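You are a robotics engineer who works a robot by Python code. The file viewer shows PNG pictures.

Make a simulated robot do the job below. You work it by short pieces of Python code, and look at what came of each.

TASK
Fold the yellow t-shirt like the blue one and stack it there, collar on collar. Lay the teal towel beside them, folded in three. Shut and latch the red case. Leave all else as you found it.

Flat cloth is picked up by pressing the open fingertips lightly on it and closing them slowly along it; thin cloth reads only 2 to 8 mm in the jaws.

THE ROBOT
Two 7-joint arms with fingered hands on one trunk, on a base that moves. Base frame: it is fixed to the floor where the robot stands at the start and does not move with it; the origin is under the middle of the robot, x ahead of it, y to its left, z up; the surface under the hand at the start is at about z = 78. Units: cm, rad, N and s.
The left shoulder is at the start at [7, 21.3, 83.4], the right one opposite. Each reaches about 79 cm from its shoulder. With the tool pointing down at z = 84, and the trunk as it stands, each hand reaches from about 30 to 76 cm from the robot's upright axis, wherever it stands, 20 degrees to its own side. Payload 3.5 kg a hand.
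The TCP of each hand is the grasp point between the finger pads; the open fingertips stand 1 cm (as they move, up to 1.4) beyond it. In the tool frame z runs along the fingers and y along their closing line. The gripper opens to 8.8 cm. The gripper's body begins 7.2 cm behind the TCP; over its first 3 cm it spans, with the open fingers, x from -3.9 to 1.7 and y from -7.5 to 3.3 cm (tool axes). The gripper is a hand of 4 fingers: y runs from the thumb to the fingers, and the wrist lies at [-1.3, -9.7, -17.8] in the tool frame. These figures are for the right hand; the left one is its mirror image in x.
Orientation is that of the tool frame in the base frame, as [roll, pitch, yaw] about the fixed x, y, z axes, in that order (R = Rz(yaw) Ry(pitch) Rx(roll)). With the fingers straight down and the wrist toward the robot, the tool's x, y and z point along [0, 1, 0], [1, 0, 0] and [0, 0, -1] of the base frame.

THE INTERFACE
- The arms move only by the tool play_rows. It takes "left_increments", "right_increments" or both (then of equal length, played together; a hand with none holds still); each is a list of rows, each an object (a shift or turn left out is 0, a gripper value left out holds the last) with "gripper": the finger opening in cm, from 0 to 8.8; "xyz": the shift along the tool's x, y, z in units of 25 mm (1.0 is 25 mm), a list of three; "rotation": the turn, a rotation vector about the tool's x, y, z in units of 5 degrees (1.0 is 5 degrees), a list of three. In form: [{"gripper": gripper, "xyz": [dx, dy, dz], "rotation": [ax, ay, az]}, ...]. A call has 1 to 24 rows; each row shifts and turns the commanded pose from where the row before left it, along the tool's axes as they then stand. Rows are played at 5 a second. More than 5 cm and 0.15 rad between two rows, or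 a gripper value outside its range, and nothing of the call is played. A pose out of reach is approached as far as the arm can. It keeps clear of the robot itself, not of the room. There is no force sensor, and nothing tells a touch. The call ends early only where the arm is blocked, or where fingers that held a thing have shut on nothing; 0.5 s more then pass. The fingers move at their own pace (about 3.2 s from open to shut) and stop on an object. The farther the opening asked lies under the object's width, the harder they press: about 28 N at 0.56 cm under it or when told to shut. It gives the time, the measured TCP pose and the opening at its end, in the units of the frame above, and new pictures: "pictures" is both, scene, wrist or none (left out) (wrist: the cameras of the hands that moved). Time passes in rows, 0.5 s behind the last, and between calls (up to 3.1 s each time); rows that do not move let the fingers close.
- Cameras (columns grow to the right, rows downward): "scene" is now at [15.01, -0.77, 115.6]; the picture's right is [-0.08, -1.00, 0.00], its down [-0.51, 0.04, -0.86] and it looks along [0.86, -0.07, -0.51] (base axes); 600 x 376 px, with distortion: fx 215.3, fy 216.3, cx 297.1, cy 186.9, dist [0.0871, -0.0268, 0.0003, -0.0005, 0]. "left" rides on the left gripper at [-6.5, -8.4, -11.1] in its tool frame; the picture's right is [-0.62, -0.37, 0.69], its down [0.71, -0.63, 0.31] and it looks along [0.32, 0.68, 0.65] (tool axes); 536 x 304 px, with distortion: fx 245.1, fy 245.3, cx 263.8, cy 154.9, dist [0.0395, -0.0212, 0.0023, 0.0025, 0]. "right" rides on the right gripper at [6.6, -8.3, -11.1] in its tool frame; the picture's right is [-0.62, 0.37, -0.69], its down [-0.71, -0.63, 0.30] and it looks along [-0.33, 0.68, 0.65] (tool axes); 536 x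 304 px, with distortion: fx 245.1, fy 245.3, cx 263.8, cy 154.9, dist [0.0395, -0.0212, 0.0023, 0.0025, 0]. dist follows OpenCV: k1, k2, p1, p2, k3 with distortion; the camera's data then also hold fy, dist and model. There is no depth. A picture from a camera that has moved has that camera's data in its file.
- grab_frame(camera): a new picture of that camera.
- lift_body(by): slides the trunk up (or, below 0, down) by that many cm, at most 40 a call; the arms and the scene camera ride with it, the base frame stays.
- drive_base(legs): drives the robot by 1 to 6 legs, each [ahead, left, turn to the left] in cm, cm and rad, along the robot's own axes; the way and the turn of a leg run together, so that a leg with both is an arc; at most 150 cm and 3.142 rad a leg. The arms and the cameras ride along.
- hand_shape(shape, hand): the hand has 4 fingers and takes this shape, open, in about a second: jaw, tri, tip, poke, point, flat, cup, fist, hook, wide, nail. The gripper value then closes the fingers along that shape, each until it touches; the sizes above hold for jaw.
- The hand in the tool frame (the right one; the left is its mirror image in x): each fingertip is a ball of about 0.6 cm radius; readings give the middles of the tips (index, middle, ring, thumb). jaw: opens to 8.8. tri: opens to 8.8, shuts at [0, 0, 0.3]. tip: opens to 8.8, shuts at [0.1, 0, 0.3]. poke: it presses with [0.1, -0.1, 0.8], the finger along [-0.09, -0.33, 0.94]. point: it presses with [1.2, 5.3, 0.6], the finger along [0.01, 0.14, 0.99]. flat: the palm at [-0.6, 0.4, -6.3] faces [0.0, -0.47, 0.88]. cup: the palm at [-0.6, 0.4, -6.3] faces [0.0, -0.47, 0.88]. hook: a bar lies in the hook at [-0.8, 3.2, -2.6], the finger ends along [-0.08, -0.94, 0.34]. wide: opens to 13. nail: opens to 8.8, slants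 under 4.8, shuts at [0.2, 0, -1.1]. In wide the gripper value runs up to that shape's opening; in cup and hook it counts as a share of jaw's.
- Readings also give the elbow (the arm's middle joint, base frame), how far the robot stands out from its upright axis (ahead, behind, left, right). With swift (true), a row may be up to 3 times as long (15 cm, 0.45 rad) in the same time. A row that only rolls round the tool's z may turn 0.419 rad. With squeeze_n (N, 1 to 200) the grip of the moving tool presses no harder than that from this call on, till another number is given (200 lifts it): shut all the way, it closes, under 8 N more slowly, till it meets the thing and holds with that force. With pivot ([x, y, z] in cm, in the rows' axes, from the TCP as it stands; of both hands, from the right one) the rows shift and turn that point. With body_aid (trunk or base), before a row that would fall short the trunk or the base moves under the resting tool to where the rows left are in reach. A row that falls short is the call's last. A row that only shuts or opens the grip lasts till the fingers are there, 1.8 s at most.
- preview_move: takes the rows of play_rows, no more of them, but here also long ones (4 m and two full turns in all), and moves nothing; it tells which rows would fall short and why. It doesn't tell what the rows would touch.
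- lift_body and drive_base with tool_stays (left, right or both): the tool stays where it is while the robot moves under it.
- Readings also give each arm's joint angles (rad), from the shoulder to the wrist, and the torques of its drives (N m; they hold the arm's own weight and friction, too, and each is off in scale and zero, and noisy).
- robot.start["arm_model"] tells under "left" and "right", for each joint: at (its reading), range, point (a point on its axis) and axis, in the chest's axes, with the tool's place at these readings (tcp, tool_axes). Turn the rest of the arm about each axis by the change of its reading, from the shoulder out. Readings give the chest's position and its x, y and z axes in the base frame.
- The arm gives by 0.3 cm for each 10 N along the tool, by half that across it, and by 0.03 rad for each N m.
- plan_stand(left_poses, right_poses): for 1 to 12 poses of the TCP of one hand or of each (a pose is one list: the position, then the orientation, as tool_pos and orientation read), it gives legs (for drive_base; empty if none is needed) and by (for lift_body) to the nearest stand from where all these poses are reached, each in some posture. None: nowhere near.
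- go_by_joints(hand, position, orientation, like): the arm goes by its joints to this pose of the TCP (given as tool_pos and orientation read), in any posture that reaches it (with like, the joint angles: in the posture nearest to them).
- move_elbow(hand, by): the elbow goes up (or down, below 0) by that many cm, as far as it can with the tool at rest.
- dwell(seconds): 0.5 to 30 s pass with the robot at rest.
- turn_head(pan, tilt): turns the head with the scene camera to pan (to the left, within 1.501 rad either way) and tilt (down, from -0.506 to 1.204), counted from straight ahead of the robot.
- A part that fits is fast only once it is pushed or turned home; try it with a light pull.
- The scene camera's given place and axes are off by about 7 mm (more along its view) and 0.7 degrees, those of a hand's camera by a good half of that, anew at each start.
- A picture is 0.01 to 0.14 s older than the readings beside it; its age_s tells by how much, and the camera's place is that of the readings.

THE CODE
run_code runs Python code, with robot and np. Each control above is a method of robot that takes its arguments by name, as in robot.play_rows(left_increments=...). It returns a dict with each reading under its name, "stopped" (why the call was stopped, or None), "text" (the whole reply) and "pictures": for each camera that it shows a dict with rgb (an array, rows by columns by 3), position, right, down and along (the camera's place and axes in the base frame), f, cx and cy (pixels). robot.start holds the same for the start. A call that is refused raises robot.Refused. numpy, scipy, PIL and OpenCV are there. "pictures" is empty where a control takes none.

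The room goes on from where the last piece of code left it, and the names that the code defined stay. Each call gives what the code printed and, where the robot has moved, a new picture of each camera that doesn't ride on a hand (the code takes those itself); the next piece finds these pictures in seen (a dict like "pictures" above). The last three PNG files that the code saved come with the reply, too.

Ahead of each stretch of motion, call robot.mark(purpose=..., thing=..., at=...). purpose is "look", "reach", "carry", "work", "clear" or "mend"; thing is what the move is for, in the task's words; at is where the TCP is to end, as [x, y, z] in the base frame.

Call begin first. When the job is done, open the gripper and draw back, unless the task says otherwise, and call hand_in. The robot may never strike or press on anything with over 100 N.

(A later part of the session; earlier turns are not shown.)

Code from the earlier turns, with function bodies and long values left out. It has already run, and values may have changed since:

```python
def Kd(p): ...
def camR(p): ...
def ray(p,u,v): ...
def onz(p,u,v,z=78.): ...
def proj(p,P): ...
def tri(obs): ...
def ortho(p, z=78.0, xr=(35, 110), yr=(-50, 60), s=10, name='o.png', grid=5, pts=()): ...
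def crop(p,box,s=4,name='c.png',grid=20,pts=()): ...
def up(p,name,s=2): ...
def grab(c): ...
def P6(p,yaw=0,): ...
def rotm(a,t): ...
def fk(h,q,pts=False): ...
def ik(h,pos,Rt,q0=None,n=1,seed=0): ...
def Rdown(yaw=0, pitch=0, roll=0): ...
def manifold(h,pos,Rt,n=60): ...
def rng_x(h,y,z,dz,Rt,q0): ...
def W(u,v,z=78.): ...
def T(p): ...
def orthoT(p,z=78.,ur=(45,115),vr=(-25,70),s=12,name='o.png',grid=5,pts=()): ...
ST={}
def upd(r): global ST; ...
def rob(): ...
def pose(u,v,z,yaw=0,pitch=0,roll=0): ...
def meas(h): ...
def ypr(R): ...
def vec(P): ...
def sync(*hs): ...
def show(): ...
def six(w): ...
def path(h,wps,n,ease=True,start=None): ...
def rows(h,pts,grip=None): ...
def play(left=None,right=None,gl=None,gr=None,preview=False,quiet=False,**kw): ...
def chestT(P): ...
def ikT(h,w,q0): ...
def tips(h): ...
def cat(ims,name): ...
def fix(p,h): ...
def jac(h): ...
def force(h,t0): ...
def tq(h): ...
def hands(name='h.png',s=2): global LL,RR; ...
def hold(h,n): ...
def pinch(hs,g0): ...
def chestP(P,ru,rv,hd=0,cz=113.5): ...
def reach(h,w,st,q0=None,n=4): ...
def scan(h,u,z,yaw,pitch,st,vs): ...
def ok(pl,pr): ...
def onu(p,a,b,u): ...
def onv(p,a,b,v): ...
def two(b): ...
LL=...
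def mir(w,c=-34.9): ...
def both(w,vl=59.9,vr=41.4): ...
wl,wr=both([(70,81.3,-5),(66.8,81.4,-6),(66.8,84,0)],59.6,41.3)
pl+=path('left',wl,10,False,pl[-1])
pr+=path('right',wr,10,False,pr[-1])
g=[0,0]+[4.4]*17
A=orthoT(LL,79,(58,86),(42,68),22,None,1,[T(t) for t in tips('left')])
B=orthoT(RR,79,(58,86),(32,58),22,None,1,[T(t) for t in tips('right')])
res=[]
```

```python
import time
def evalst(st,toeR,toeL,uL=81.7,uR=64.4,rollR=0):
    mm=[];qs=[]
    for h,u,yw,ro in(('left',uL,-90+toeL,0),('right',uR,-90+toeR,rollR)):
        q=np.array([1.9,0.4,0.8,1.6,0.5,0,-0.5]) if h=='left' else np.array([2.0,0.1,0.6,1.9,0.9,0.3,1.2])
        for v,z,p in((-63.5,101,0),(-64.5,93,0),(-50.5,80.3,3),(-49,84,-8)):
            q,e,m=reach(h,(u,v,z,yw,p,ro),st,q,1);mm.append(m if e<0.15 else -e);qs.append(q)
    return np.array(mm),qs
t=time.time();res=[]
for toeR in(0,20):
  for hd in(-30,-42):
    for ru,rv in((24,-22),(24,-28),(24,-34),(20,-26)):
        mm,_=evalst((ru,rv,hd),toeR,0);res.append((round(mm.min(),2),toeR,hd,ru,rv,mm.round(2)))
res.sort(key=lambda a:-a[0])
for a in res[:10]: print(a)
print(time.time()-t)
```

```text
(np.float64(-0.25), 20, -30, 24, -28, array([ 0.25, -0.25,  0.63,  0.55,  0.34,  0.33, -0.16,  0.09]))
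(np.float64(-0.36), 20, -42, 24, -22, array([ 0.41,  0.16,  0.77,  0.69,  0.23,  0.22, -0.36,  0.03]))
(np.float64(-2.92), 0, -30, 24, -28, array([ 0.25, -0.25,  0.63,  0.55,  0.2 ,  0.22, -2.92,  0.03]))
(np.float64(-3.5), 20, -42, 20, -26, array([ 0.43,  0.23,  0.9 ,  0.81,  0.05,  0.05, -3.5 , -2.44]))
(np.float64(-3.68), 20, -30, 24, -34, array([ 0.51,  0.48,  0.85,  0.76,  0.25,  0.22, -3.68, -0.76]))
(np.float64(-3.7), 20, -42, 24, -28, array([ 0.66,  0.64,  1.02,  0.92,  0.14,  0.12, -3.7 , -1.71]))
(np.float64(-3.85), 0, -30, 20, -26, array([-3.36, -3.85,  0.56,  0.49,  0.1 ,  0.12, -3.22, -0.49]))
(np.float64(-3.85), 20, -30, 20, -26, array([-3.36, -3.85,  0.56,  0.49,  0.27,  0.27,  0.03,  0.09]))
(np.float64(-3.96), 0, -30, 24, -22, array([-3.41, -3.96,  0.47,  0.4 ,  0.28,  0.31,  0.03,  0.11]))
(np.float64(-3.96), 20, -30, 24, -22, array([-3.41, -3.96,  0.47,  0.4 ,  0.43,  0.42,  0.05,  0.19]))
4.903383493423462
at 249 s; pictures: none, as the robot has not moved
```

```python
mm,qs=evalst((24,-28,-30),20,0);print(mm);print(np.array(qs))
res=[]
for cz in(105,113.4,120):
  for hd in(-25,-33,-41):
    for ru,rv in((24,-20),(24,-24),(24,-28),(24,-32)):
        mm,_=evalst((ru,rv,hd,cz),18,-3,80.8,65.3);res.append((round(mm.min(),2),cz,hd,ru,rv,mm.round(2)))
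res.sort(key=lambda a:-a[0])
for a in res[:10]: print(a)
```

```text
[ 0.25 -0.25  0.63  0.55  0.34  0.33 -0.16  0.09]
[[ 1.83 -0.15  0.56  0.37  0.05 -1.03 -0.91]
 [ 1.61 -0.21  0.51  0.2   0.   -0.99 -0.93]
 [ 1.76  0.23  0.4   1.14 -0.23 -0.38 -1.13]
 [ 1.91  0.14  0.34  1.18 -0.09 -0.52 -1.06]
 [ 2.45 -0.06  0.73  1.71  1.09 -0.29  0.64]
 [ 2.27 -0.07  0.66  1.73  1.03 -0.11  0.73]
 [ 1.75 -0.37  0.92  1.46  1.44  0.16  0.96]
 [ 1.86 -0.25  1.04  1.52  1.37  0.01  0.86]]
(np.float64(0.03), 120, -41, 24, -28, array([0.64, 0.59, 0.94, 0.87, 0.12, 0.09, 0.03, 0.03]))
(np.float64(0.03), 120, -41, 24, -32, array([0.77, 0.73, 1.06, 0.99, 0.04, 0.03, 0.03, 0.03]))
(np.float64(-0.59), 105, -25, 24, -32, array([ 0.16,  0.21,  0.74,  0.63,  0.24,  0.31, -0.59,  0.06]))
(np.float64(-1.0), 105, -33, 24, -28, array([ 0.3 ,  0.33,  0.74,  0.64,  0.24,  0.27, -1.  ,  0.04]))
(np.float64(-1.08), 120, -41, 24, -24, array([ 0.49,  0.42,  0.81,  0.74,  0.18,  0.16, -1.08,  0.03]))
(np.float64(-1.32), 113.4, -25, 24, -32, array([ 0.28,  0.23,  0.64,  0.56,  0.29,  0.32, -1.32,  0.07]))
(np.float64(-1.44), 113.4, -41, 24, -20, array([-0.94, -1.44,  0.7 ,  0.62,  0.21,  0.21,  0.03,  0.07]))
(np.float64(-1.48), 120, -33, 24, -28, array([ 0.39,  0.31,  0.71,  0.64,  0.23,  0.2 , -1.48,  0.03]))
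(np.float64(-1.49), 120, -25, 24, -32, array([ 0.29,  0.18,  0.6 ,  0.53,  0.31,  0.28, -1.49,  0.04]))
(np.float64(-1.51), 113.4, -33, 24, -24, array([-1.03, -1.51,  0.61,  0.52,  0.31,  0.3 ,  0.03,  0.15]))
at 249 s; pictures: none, as the robot has not moved
```

```python
res=[]
for ro in(-15,0,15):
 for toe in(10,20):
  for hd in(-25,-33):
    for ru,rv in((24,-26),(24,-29),(24,-32)):
        mm,_=evalst((ru,rv,hd),toe,0,81.7,64.4,ro);res.append((round(mm.min(),2),ro,toe,hd,ru,rv,mm.round(2)))
res.sort(key=lambda a:-a[0])
for a in res[:12]: print(a)
```

```text
(np.float64(0.03), 15, 20, -25, 24, -32, array([0.27, 0.22, 0.63, 0.55, 0.38, 0.42, 0.03, 0.18]))
(np.float64(0.03), 15, 20, -33, 24, -29, array([0.41, 0.38, 0.78, 0.69, 0.4 , 0.46, 0.03, 0.17]))
(np.float64(-0.46), 0, 20, -33, 24, -26, array([ 0.18, -0.46,  0.65,  0.57,  0.32,  0.31,  0.03,  0.09]))
(np.float64(-0.46), 15, 10, -33, 24, -26, array([ 0.18, -0.46,  0.65,  0.57,  0.38,  0.41,  0.03,  0.17]))
(np.float64(-0.46), 15, 20, -33, 24, -26, array([ 0.18, -0.46,  0.65,  0.57,  0.45,  0.51,  0.03,  0.2 ]))
(np.float64(-0.84), 15, 10, -25, 24, -32, array([ 0.27,  0.22,  0.63,  0.55,  0.3 ,  0.35, -0.84,  0.11]))
(np.float64(-0.97), 0, 20, -25, 24, -32, array([ 0.27,  0.22,  0.63,  0.55,  0.31,  0.35, -0.97,  0.07]))
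(np.float64(-0.99), 15, 20, -33, 24, -32, array([ 0.53,  0.5 ,  0.88,  0.79,  0.39,  0.37, -0.99,  0.07]))
(np.float64(-1.06), 15, 10, -33, 24, -29, array([ 0.41,  0.38,  0.78,  0.69,  0.29,  0.35, -1.06,  0.09]))
(np.float64(-1.3), 0, 10, -25, 24, -29, array([-0.85, -1.3 ,  0.53,  0.45,  0.26,  0.32, -0.47,  0.09]))
(np.float64(-1.3), 0, 20, -25, 24, -29, array([-0.85, -1.3 ,  0.53,  0.45,  0.34,  0.4 ,  0.03,  0.17]))
(np.float64(-1.3), 15, 10, -25, 24, -29, array([-0.85, -1.3 ,  0.53,  0.45,  0.34,  0.39,  0.03,  0.21]))
at 249 s; pictures: none, as the robot has not moved
```

```python
robot.mark(purpose='reach',thing='folded teal towel: near fold',at=list(W(68,59.3,79.5)))
t0={h:tq(h) for h in('left','right')}
pl=path('left',[(67.8,59.3,82,0,6,0),(67.9,59.3,79.4,0,7,0)],9);pr=path('right',[(67.9,42,82,11,6,11),(68,42,79.4,12,7,12)],9)
if ok(pl,pr):
    play(pl,pr,5.3,5.3)
    print({h:force(h,t0[h]) for h in t0},ST['left_fingertips'],ST['right_fingertips'])
    hands()
```

```text
left meas [67.87 59.21 79.6  -0.09  7.48 -0.12] cmd [67.9 59.3 79.4  0.   7.  -0. ] grip 5.15 
    q [1.885, 0.302, 0.609, 2.295, 0.874, 1.031, 0.25] tq [9.99, 0.27, 1.61, 0.93, 0.04, -0.19, -0.17]
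right meas [67.88 41.94 79.66 11.88  7.22 11.67] cmd [68.  42.  79.4 12.   7.  12. ] grip 5.2 
    q [1.855, 0.195, 0.663, 2.187, 0.415, 0.958, -0.113] tq [11.81, -0.09, 2.41, -0.21, -0.08, -0.04, 0.01]
t 251.7 robot [26.14 43.95  0.01] chest z 113.45 stopped None
{'left': array([ 2.11, -2.73,  0.09]), 'right': array([ 0.59, -1.83,  4.71])} [[-0.44, 3.17, 0.32], [0.83, 3.27, 0.28], [2.3, 3.26, -0.03], [-0.04, -3.37, 0.2]] [[0.57, 3.25, 0.28], [-0.93, 3.28, 0.3], [-2.21, 3.36, 0.03], [-0.01, -3.25, 0.31]]
at 252 s; pictures: scene, l.png, r.png
```

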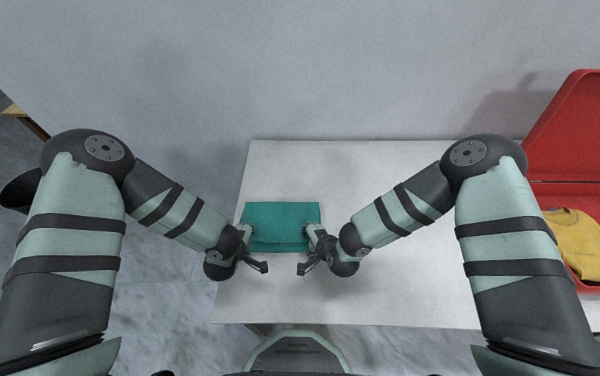

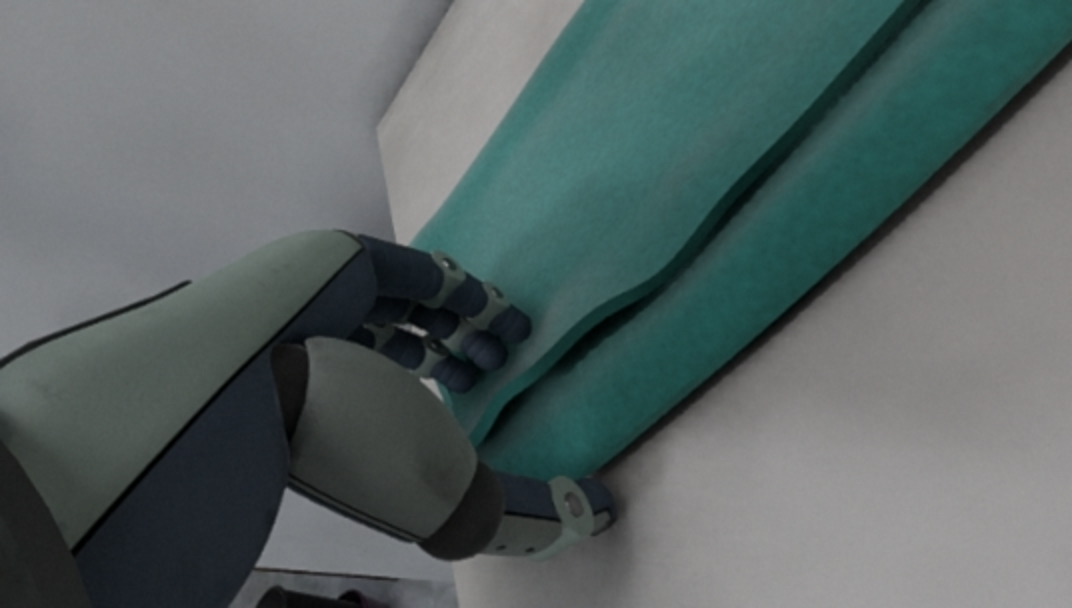

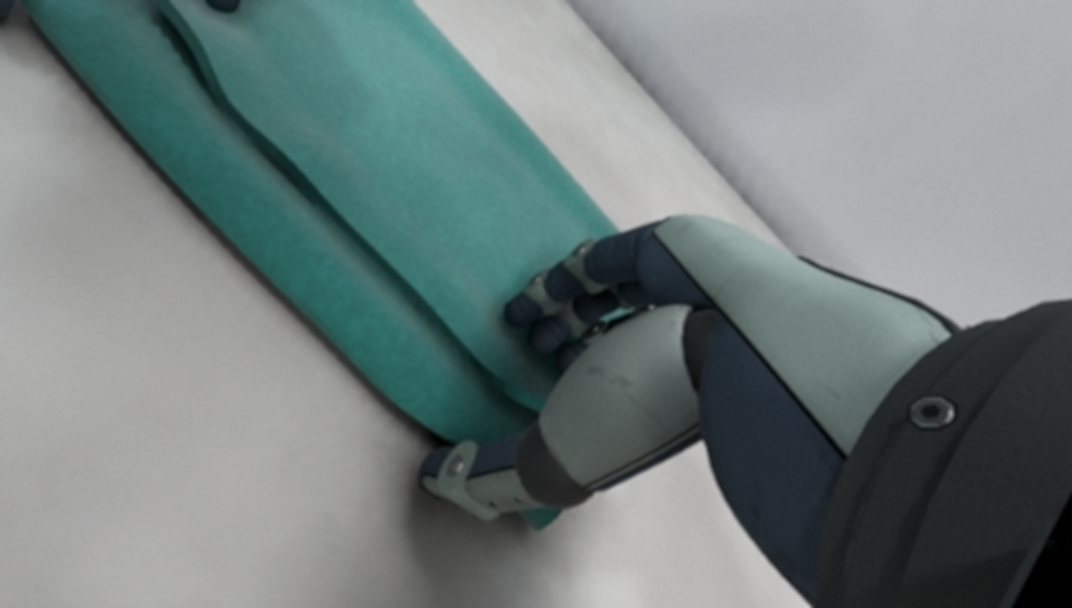

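```python
steps=[4.9,4.5,4.1,3.7,3.3,2.9,2.5,2.1,1.7,1.4,0,0,0]
pl=path('left',[(67.9,59.3,79.25,0,4.5,0)],3,False);pr=path('right',[(68,42,79.3,12,4.5,12)],3,False)
pl+=[pl[-1]]*10;pr+=[pr[-1]]*10
play(pl,pr,steps,steps)
hands();up(LL,'a.png')
robot.mark(purpose='carry',thing='folded teal towel',at=list(W(81.7,-50.5,80.5)))
play(path('left',[(69,59.3,84,0,3,0)],6),path('right',[(69,42,84,12,3,12)],6))
hands()
```

```text
left meas [68.03 58.99 79.78 -0.3   5.48 -0.29] cmd [67.9  59.3  79.25 -0.    4.5  -0.  ] grip 1.3 
    q [1.911, 0.325, 0.611, 2.286, 0.819, 0.969, 0.176] tq [7.42, 0.35, -0.66, 2.22, 0.59, -1.24, -0.13]
right meas [68.12 42.1  79.76 11.88  5.3  12.08] cmd [68.  42.  79.3 12.   4.5 12. ] grip 1.12 
    q [1.869, 0.199, 0.675, 2.171, 0.428, 0.892, -0.101] tq [9.4, -0.74, 1.09, 0.78, 0.78, -0.87, -0.02]
t 255.9 robot [26.13 43.94  0.01] chest z 113.44 stopped None
left meas [68.93 59.15 84.04  0.08  3.3  -0.17] cmd [69.  59.3 84.   0.   3.  -0. ] grip 0.83 
    q [2.07, 0.379, 0.674, 2.335, 0.871, 0.778, 0.176] tq [10.9, -0.71, 2.89, -0.05, 0.19, 0.53, -0.08]
right meas [69.01 42.02 84.03 12.02  3.12 11.82] cmd [69. 42. 84. 12.  3. 12.] grip 0.73 
    q [2.012, 0.236, 0.756, 2.215, 0.56, 0.726, 0.002] tq [13.88, -0.03, 3.74, -0.77, -0.32, 0.28, 0.0]
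t 258.3 robot [26.14 43.95  0.01] chest z 113.29 stopped None
at 258 s; pictures: scene, a.png, l.png, r.png
```

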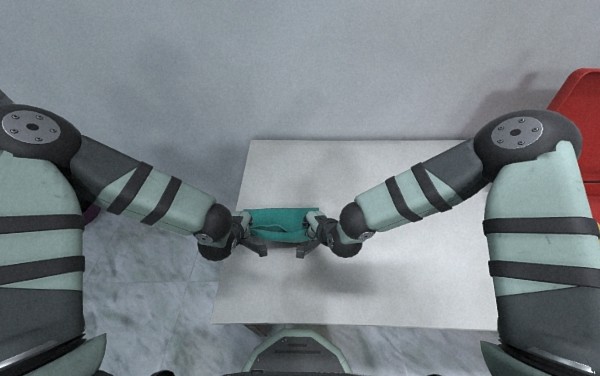

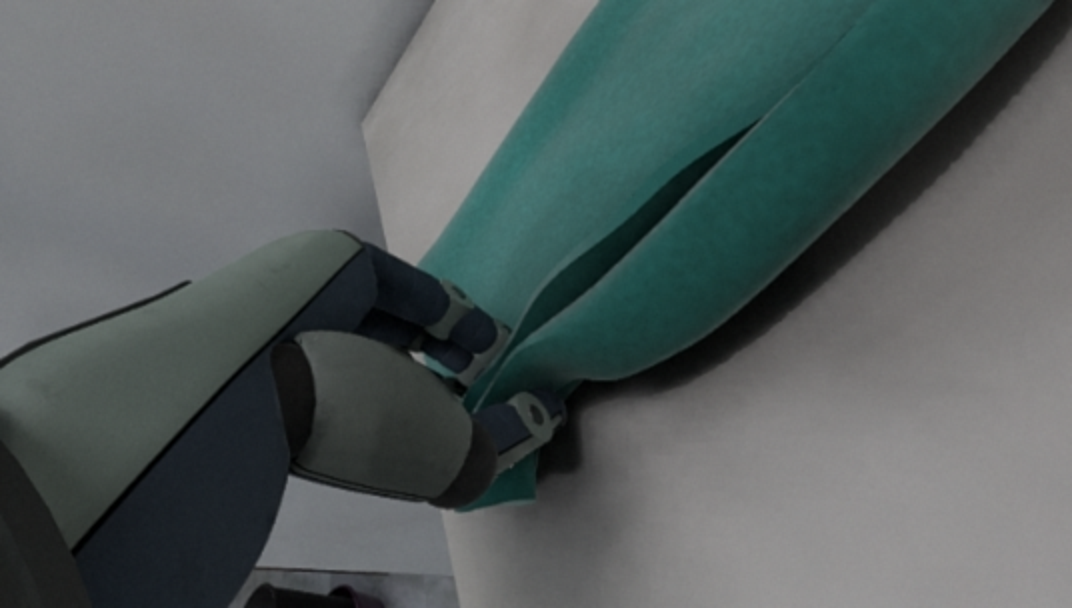

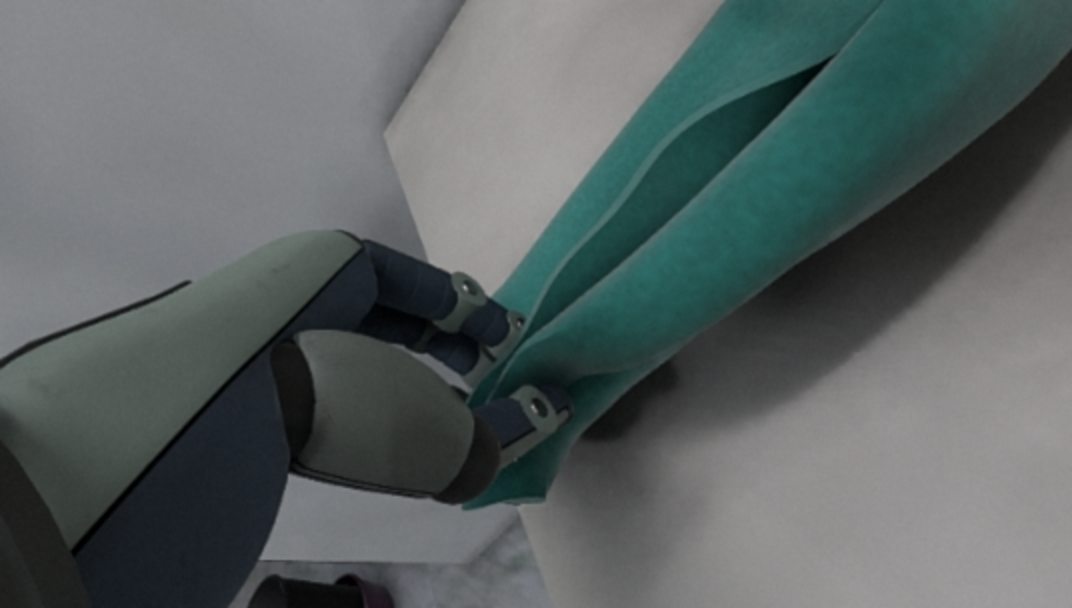

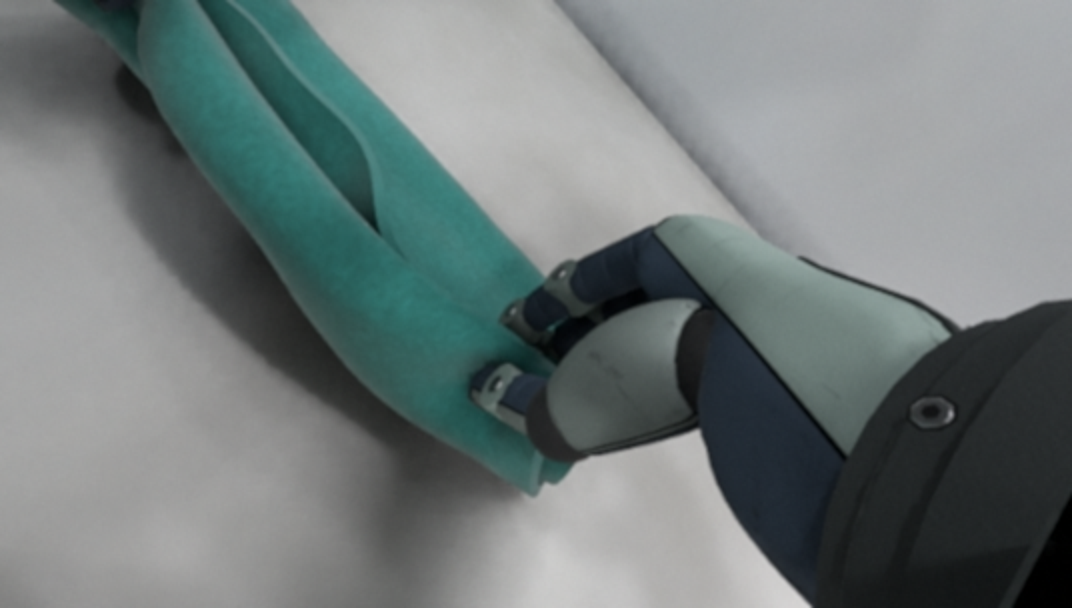

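```python
HALF=8.65
def rigid(cs,hl=HALF):
    L_,R_=[],[]
    for u,v,z,a,p in cs:
        d=np.array([-np.sin(np.radians(a)),np.cos(np.radians(a))])*hl
        L_.append((u+d[0],v+d[1],z,a,p,0));R_.append((u-d[0],v-d[1],z,a+12,p,12))
    return L_,R_
def cpath(c0,wps,n,ease=True):
    X=path('left',[(u,v,z,a,p,0) for u,v,z,a,p in wps],n,ease,tuple(c0)+(0,))
    return [tuple(x[:5]) for x in X]
C=(69,50.65,84,0,3)
cs=cpath(C,[(73,50.4,90,0,1),(77,48.5,96,-10,0),(80.5,44,101,-38,0),(82.5,41,103,-59.3,0)],24)
pl,pr=rigid(cs)
if ok(pl,pr):
    play(pl,pr)
    hands();S=grab('scene');crop(S,(210,90,400,260),5,'a.png')
```

```text
left meas [ 89.85  45.21 103.05 -59.4    0.09   0.29] cmd [ 89.94  45.42 103.   -59.3   -0.     0.  ] grip 0.52 
    q [2.094, 0.101, 0.805, 0.995, 0.356, -0.735, -1.145] tq [16.62, 1.5, 3.36, -4.05, -0.69, 0.43, -0.05]
right meas [ 75.06  36.62 102.99 -47.32   0.03  12.09] cmd [ 75.06  36.58 103.   -47.3   -0.    12.  ] grip 0.47 
    q [2.541, 0.01, 0.916, 1.948, 1.18, -0.222, 1.031] tq [12.98, 3.27, 2.59, -2.78, 0.69, 0.17, 0.08]
t 263.6 robot [26.14 43.95  0.01] chest z 113.38 stopped None
at 264 s; pictures: scene, l.png, r.png, a.png
```

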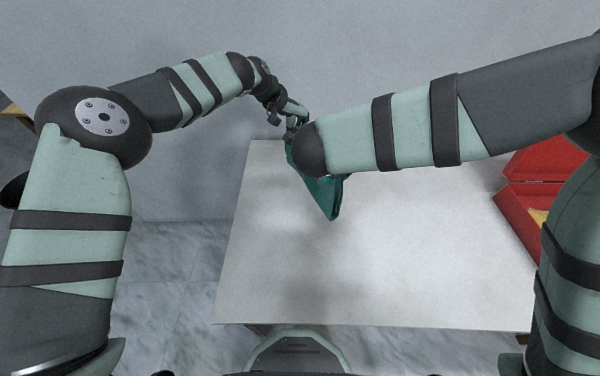

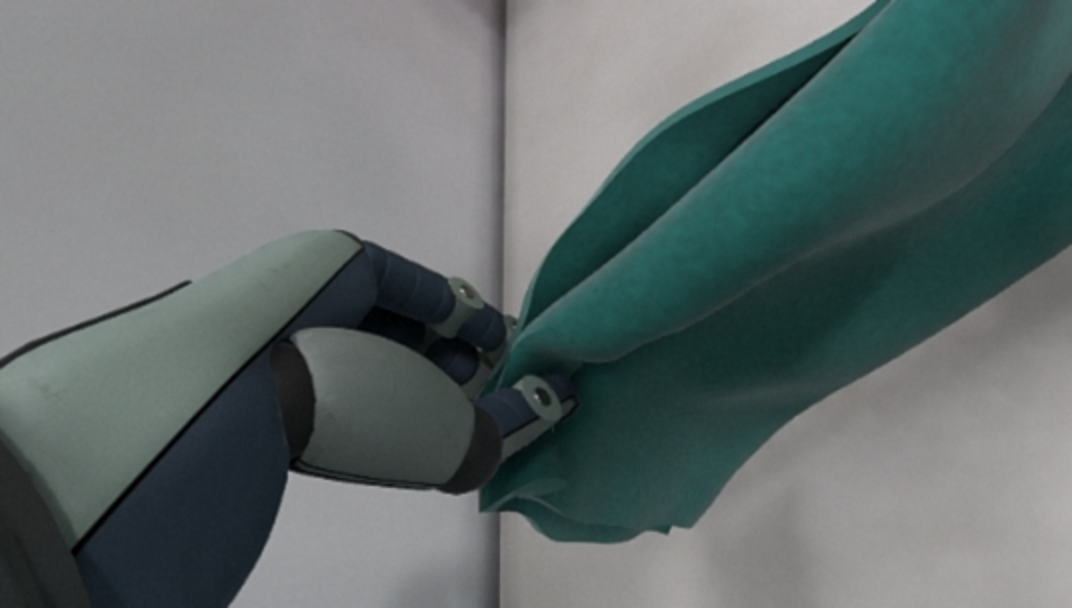

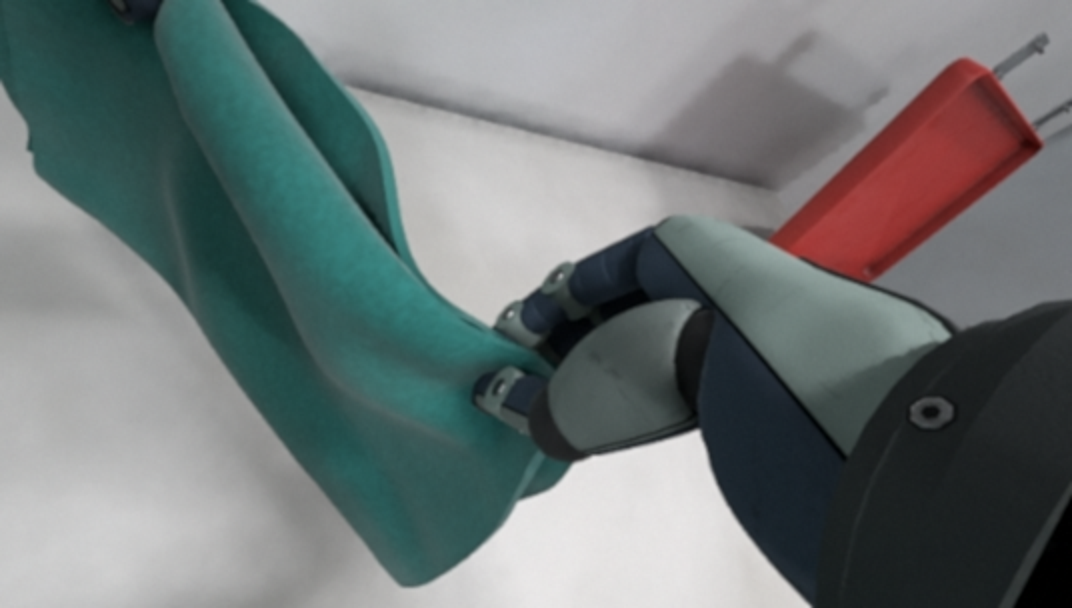

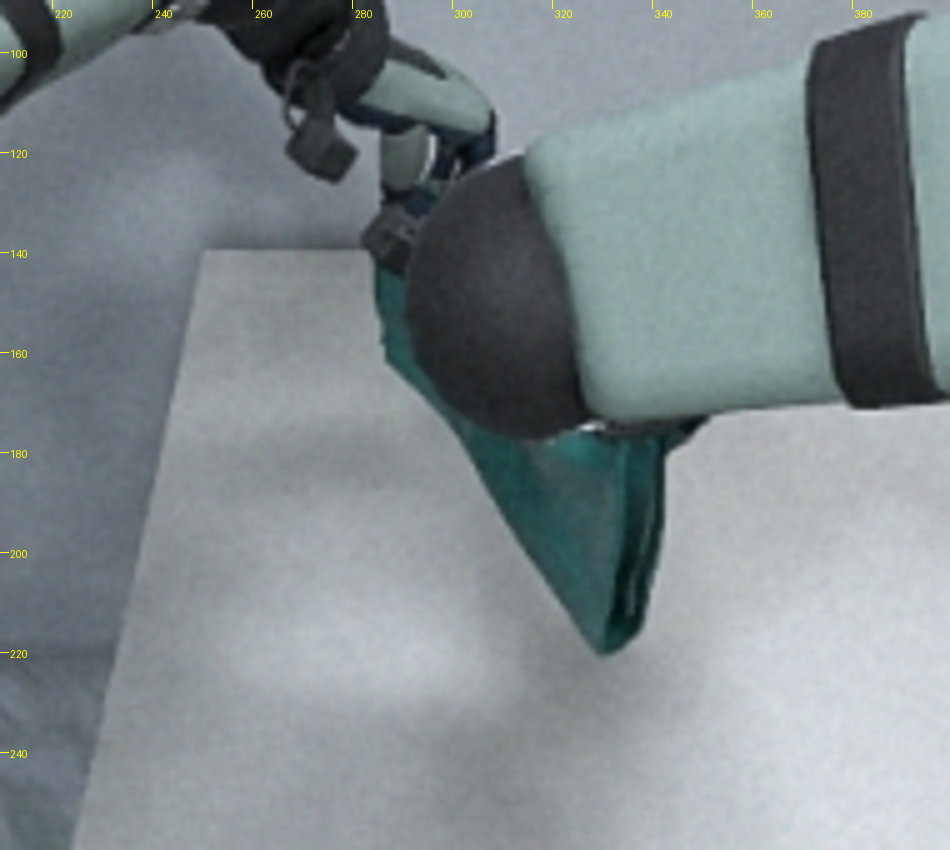

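```python
X,e=tri([(S,331,220),(RR,205,293)]);print(T(X),e)
X2,e=tri([(LL,343,263),(RR,17,82),(S,287,161)]);print(T(X2),e)
def leg(h0,du,dv,phi):
    a=-(h0+phi/2);k=1 if abs(phi)<1e-4 else (phi/2)/np.sin(phi/2)
    return [float(k*(np.cos(a)*du-np.sin(a)*dv)),float(k*(np.sin(a)*du+np.cos(a)*dv)),float(phi)]
h0=rob()[2];h1=np.radians(-30)
legs=[leg(h0,-2.5,-30,h1-h0),leg(h1,0.4,-42.5,0)];print(legs)
if min(T(X)[2],T(X2)[2])>87.5:
    r=upd(robot.drive_base(legs=legs));sync();show()
    hands();S=grab('scene');S12=S;orthoT(S,85,(48,95),(-80,-15),16,'a.png',1)
```

```text
[69.48 35.19 89.96] [array([-0.4,  0.2]), array([ 1.2, -0.9])]
[92.37 48.31 89.71] [array([ 0.7, -0.2]), array([ 4. , -0.4]), array([-0.8,  0. ])]
[[5.293323492643475, -29.997961290649457, -0.5315987755982988], [21.596410161513774, -36.606079660838645, 0.0]]
left meas [ 80.33 -59.18 102.98 -89.48   0.03   0.11] cmd [ 80.33 -59.18 102.98 -89.48   0.03   0.11] grip 0.31 
    q [2.093, 0.099, 0.803, 0.99, 0.354, -0.742, -1.147] tq [16.96, 1.84, 3.15, -4.32, -0.63, 0.5, -0.08]
right meas [ 63.24 -59.24 102.92 -77.32  -0.09  12.09] cmd [ 63.24 -59.24 102.92 -77.32  -0.09  12.09] grip 0.44 
    q [2.541, 0.012, 0.916, 1.946, 1.178, -0.22, 1.03] tq [13.34, 3.07, 2.6, -2.63, 0.65, 0.14, 0.09]
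t 268.7 robot [ 24.77 -28.37  -0.51] chest z 113.37 stopped None
at 270 s; pictures: scene, l.png, r.png, a.png
```

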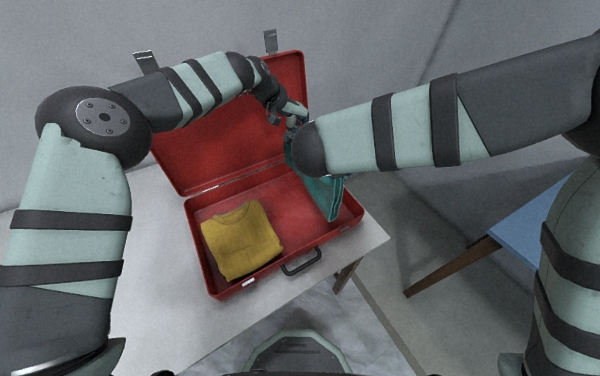

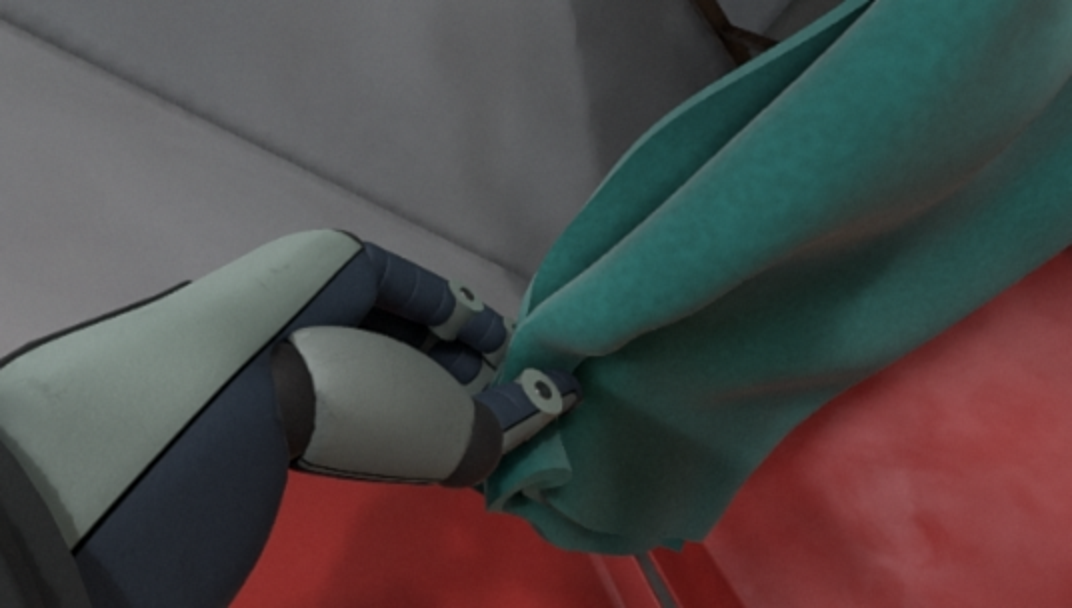

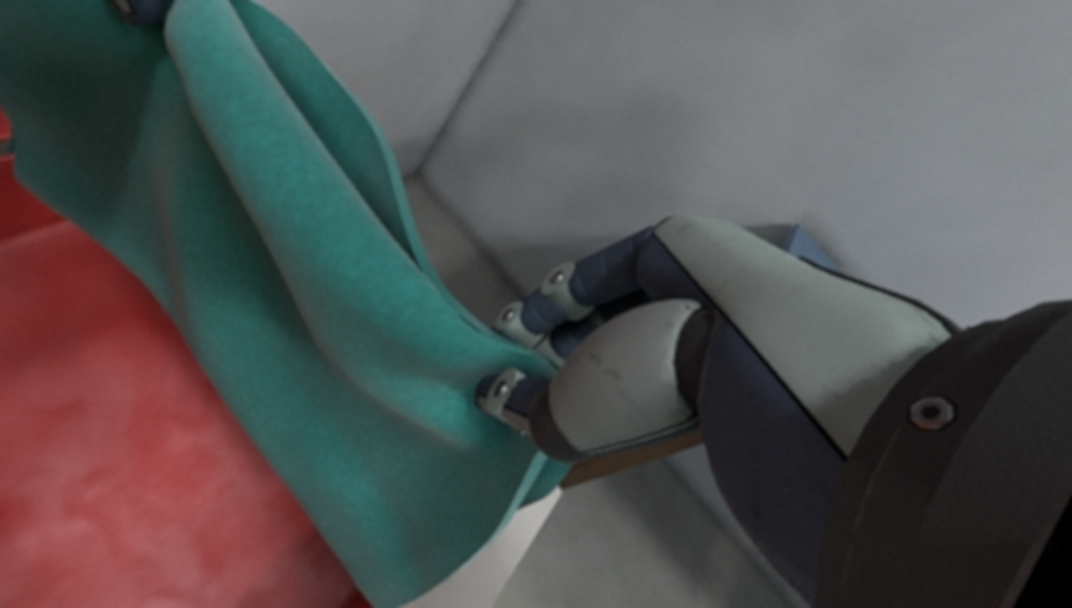

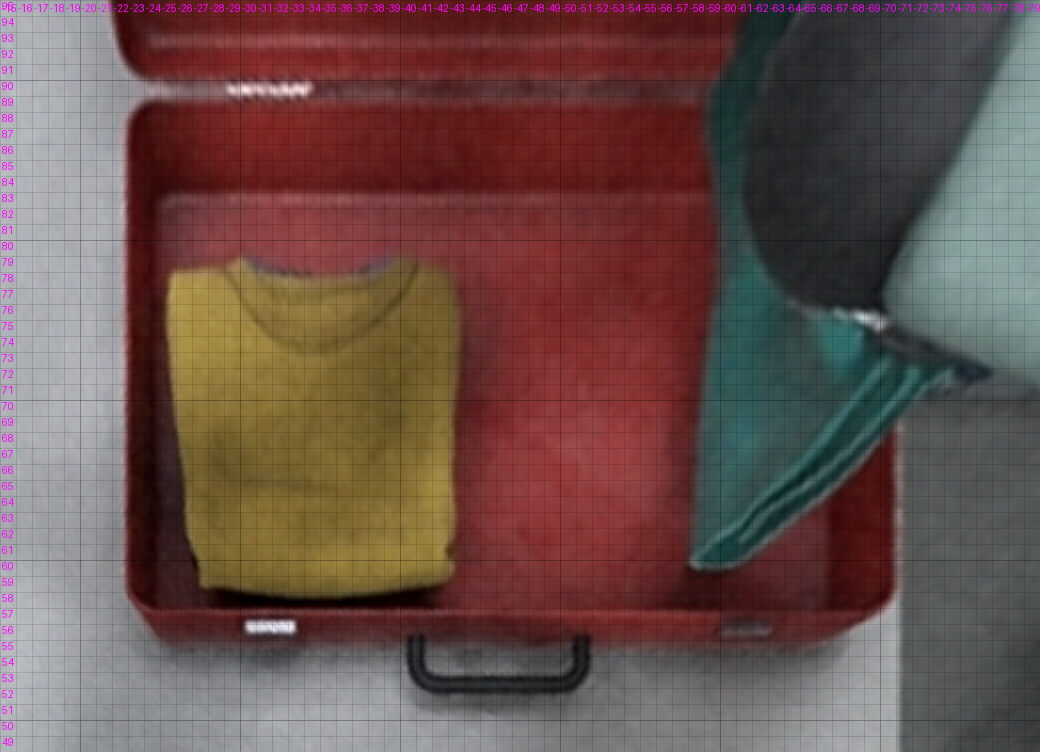

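```python
HALF=8.6
c0=(71.8,-59.2,102.95,-89.5,0)
cs=cpath(c0,[(73.8,-62.3,99,-90,0),(74.1,-64.6,91.8,-90,0)],10)
cs2=cpath(cs[-1],[(74.1,-60.5,89.7,-90,1),(74.1,-55.5,85.2,-90,2),(74.1,-53,81.4,-90,3)],14)
pl,pr=rigid(cs+cs2,HALF)
print(ok(pl,pr))
```

```text
left hand would fall short: row 9 (row 9: the arm is stretched; short by 0.9 cm and 0.0 rad; another posture of the arm reaches the last pose; with body_aid the robot looks for a place from which the rows are in reach)
left fingertips at the last pose, as now bent (base frame): [[64.1, -74.8, 81.1], [65.5, -74.6, 81.2], [67.0, -74.6, 81.3], [64.0, -73.2, 81.4]]
right fingertips at the last pose, as now bent (base frame): [[48.8, -70.1, 81.2], [47.5, -70.1, 80.9], [45.9, -69.6, 81.1], [48.2, -68.7, 81.4]]
False
at 270 s; pictures: scene
```

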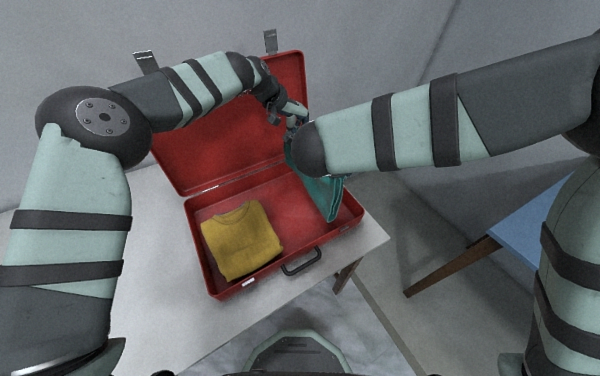

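```python
cs=cpath(c0,[(73.8,-62.3,99,-90,6),(74.1,-64.4,91.8,-90,10)],10)
cs2=cpath(cs[-1],[(74.1,-60.5,89.7,-90,8),(74.1,-55.5,85.2,-90,5),(74.1,-53,81.4,-90,3)],14)
pl,pr=rigid(cs+cs2,HALF)
if ok(pl,pr):
    play(pl[:10],pr[:10])
    hands();S=grab('scene');orthoT(S,79,(48,95),(-80,-15),16,'a.png',1)
```

```text
left meas [ 82.73 -64.27  91.86 -90.19   9.66   0.12] cmd [ 82.7 -64.4  91.8 -90.   10.    0. ] grip 0.26 
    q [1.723, 0.014, 0.813, 0.682, 0.117, -0.641, -1.206] tq [18.32, 1.34, 2.81, -3.74, -0.91, 0.49, -0.09]
right meas [ 65.49 -64.36  91.8  -77.82   9.9   11.98] cmd [ 65.5 -64.4  91.8 -78.   10.   12. ] grip 0.44 
    q [2.238, -0.157, 0.677, 1.864, 1.147, 0.122, 1.164] tq [15.29, 2.81, 1.88, -1.82, 0.92, 0.12, 0.03]
t 273.1 robot [ 24.77 -28.38  -0.51] chest z 113.37 stopped None
at 274 s; pictures: scene, l.png, r.png, a.png
```

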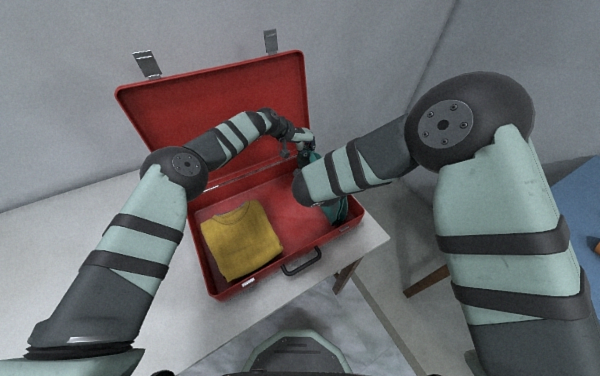

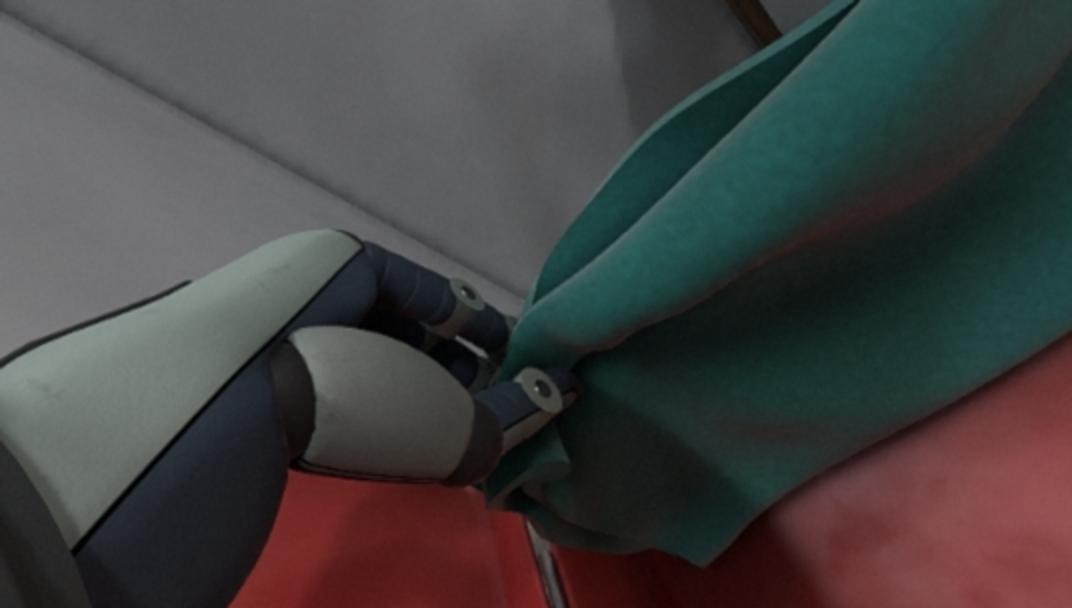

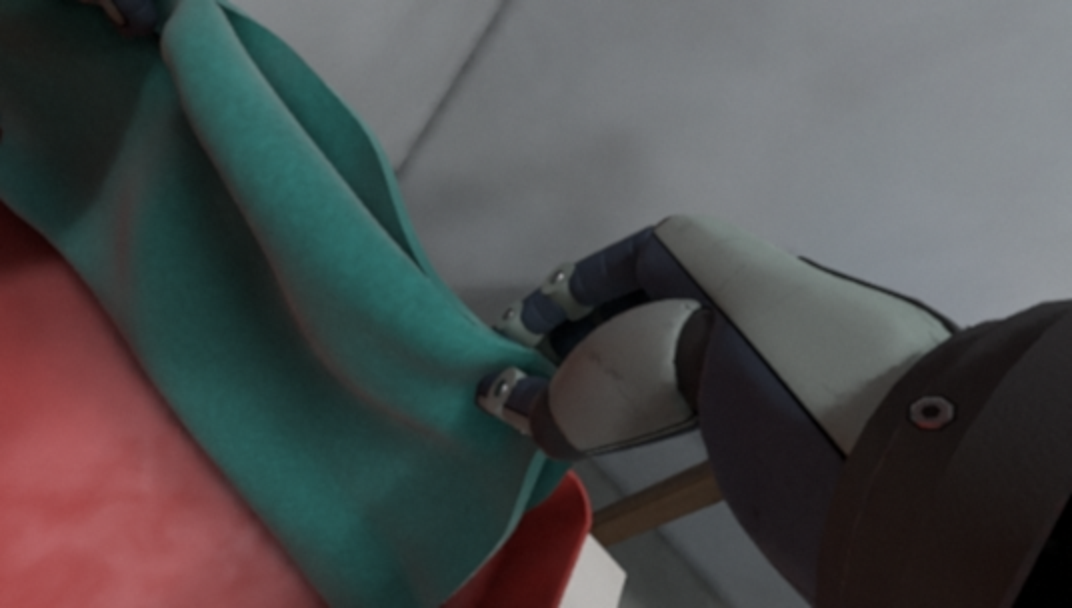

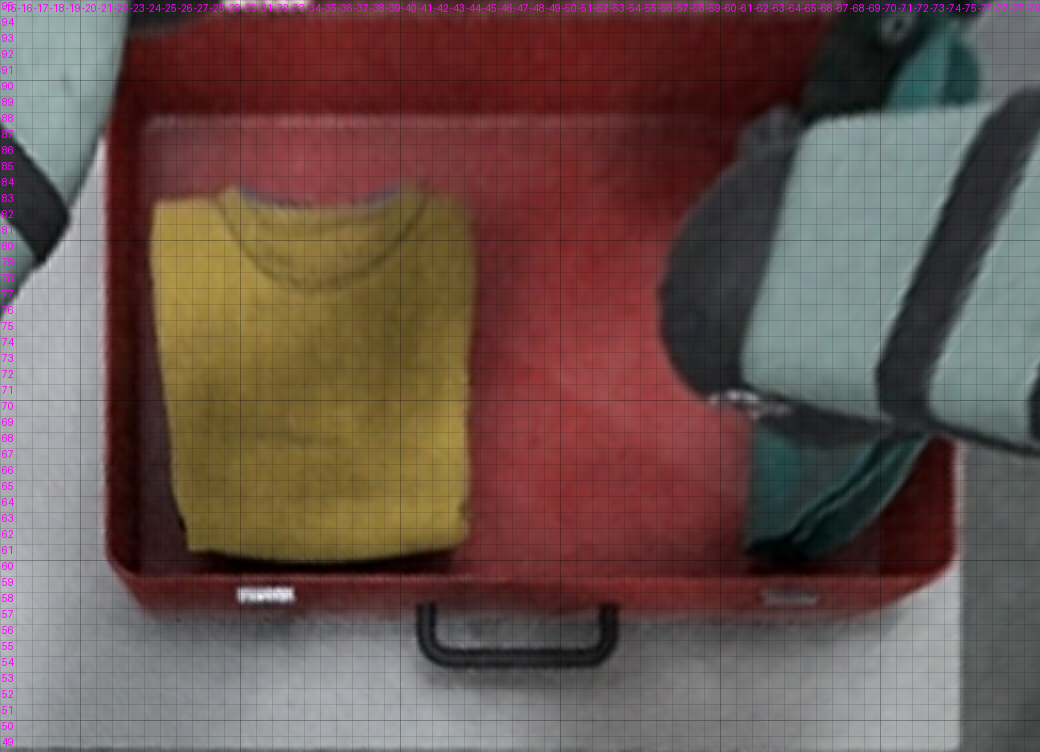

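```python
print(T(onz(LL,352,283,79.2)),T(onz(LL,440,222,79)),T(onz(RR,165,303,79)))
cs2=cpath(cs[-1],[(74.1,-59.8,90,-90,7),(74.1,-54.3,85.6,-90,3),(74.1,-51.6,81.5,-90,0)],16)
pl,pr=rigid(cs2,HALF)
if ok(pl,pr):
    play(pl,pr)
    hands();S=grab('scene');orthoT(S,79.5,(48,95),(-80,-15),16,'a.png',1)
```

```text
[ 86.32 -62.94  79.2 ] [ 77.51 -62.79  79.  ] [ 62.84 -61.77  79.  ]
left meas [ 82.69 -51.29  81.59 -90.17   0.21  -0.  ] cmd [ 82.7 -51.6  81.5 -90.   -0.    0. ] grip 0.23 
    q [1.74, 0.291, 0.691, 1.129, 0.12, -0.438, -1.356] tq [15.81, -0.18, 3.23, -2.66, -0.61, 0.35, -0.09]
right meas [ 65.48 -51.52  81.65 -77.81   0.09  11.8 ] cmd [ 65.5 -51.6  81.5 -78.   -0.   12. ] grip 0.42 
    q [1.937, -0.374, 0.803, 1.67, 1.218, 0.108, 1.328] tq [14.5, 2.47, 2.64, -1.35, 0.62, 0.06, 0.06]
t 277.8 robot [ 24.77 -28.38  -0.51] chest z 113.44 stopped None
at 278 s; pictures: scene, l.png, r.png, a.png
```

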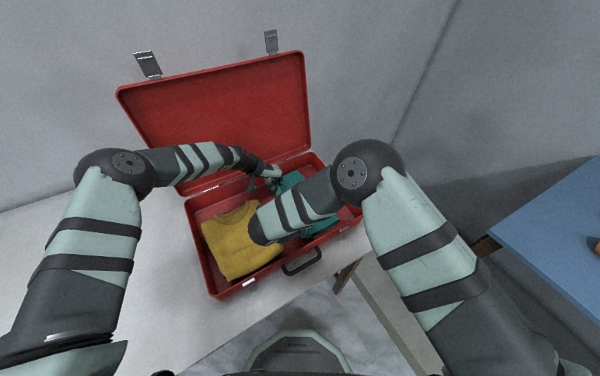

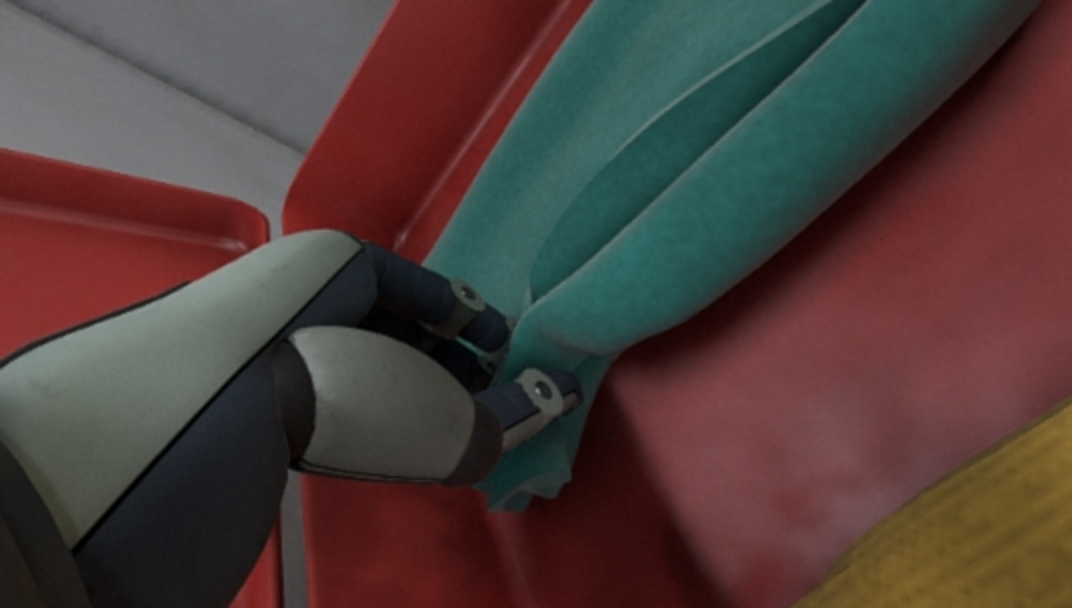

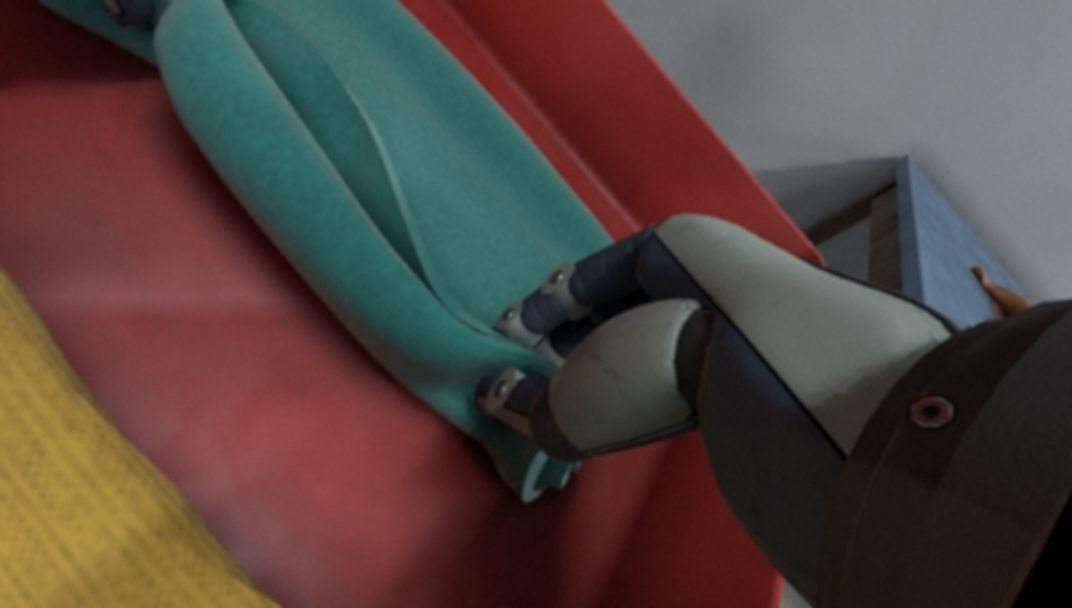

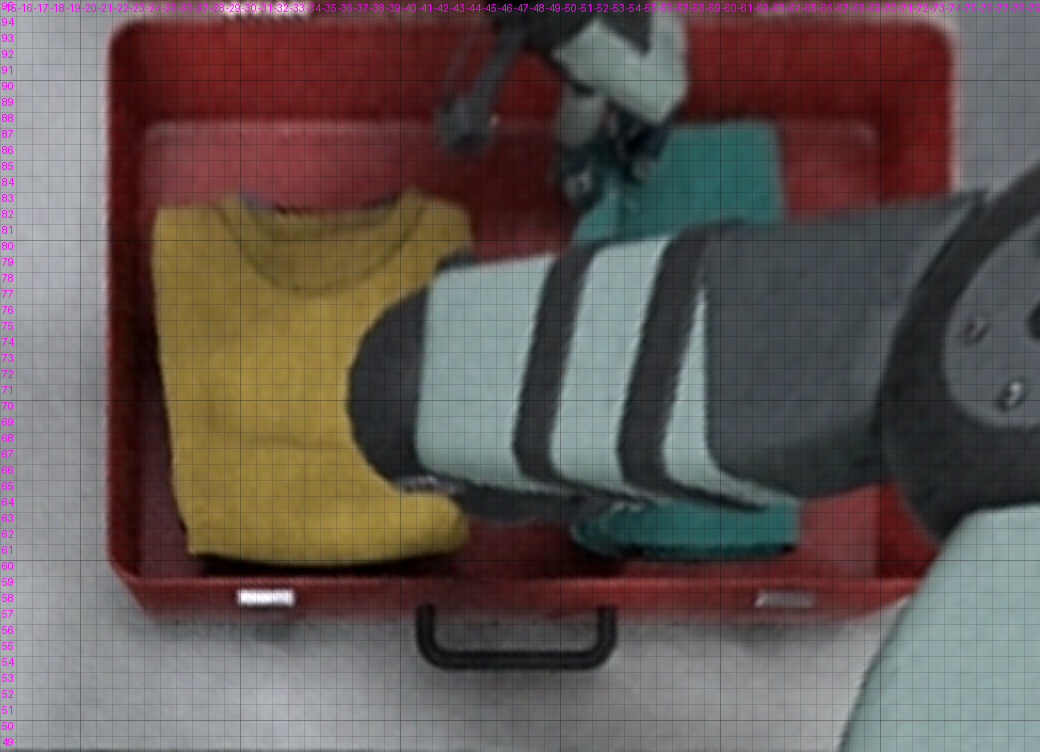

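```python
robot.mark(purpose='clear',thing='folded teal towel',at=list(W(82.7,-48,86)))
cs3=cpath(cs2[-1],[(74,-51.4,81.7,-90,-4)],8,False)
pl,pr=rigid(cs3,HALF)
if ok(pl,pr):
    play(pl,pr,5.0,5.0)
    hands()
```

```text
left meas [ 82.53 -51.21  81.68 -89.9   -3.99  -0.17] cmd [ 82.6 -51.4  81.7 -90.   -4.    0. ] grip 5.02 
    q [1.759, 0.239, 0.668, 1.098, 0.182, -0.475, -1.326] tq [16.9, -0.17, 3.54, -2.92, -0.68, 0.16, -0.04]
right meas [ 65.44 -51.36  81.8  -78.02  -4.13  11.89] cmd [ 65.4 -51.4  81.7 -78.   -4.   12. ] grip 5.02 
    q [1.95, -0.312, 0.826, 1.695, 1.171, 0.098, 1.3] tq [14.8, 2.12, 2.9, -1.61, 0.65, 0.21, 0.04]
t 280.6 robot [ 24.77 -28.38  -0.51] chest z 113.44 stopped None
at 281 s; pictures: scene, l.png, r.png
```

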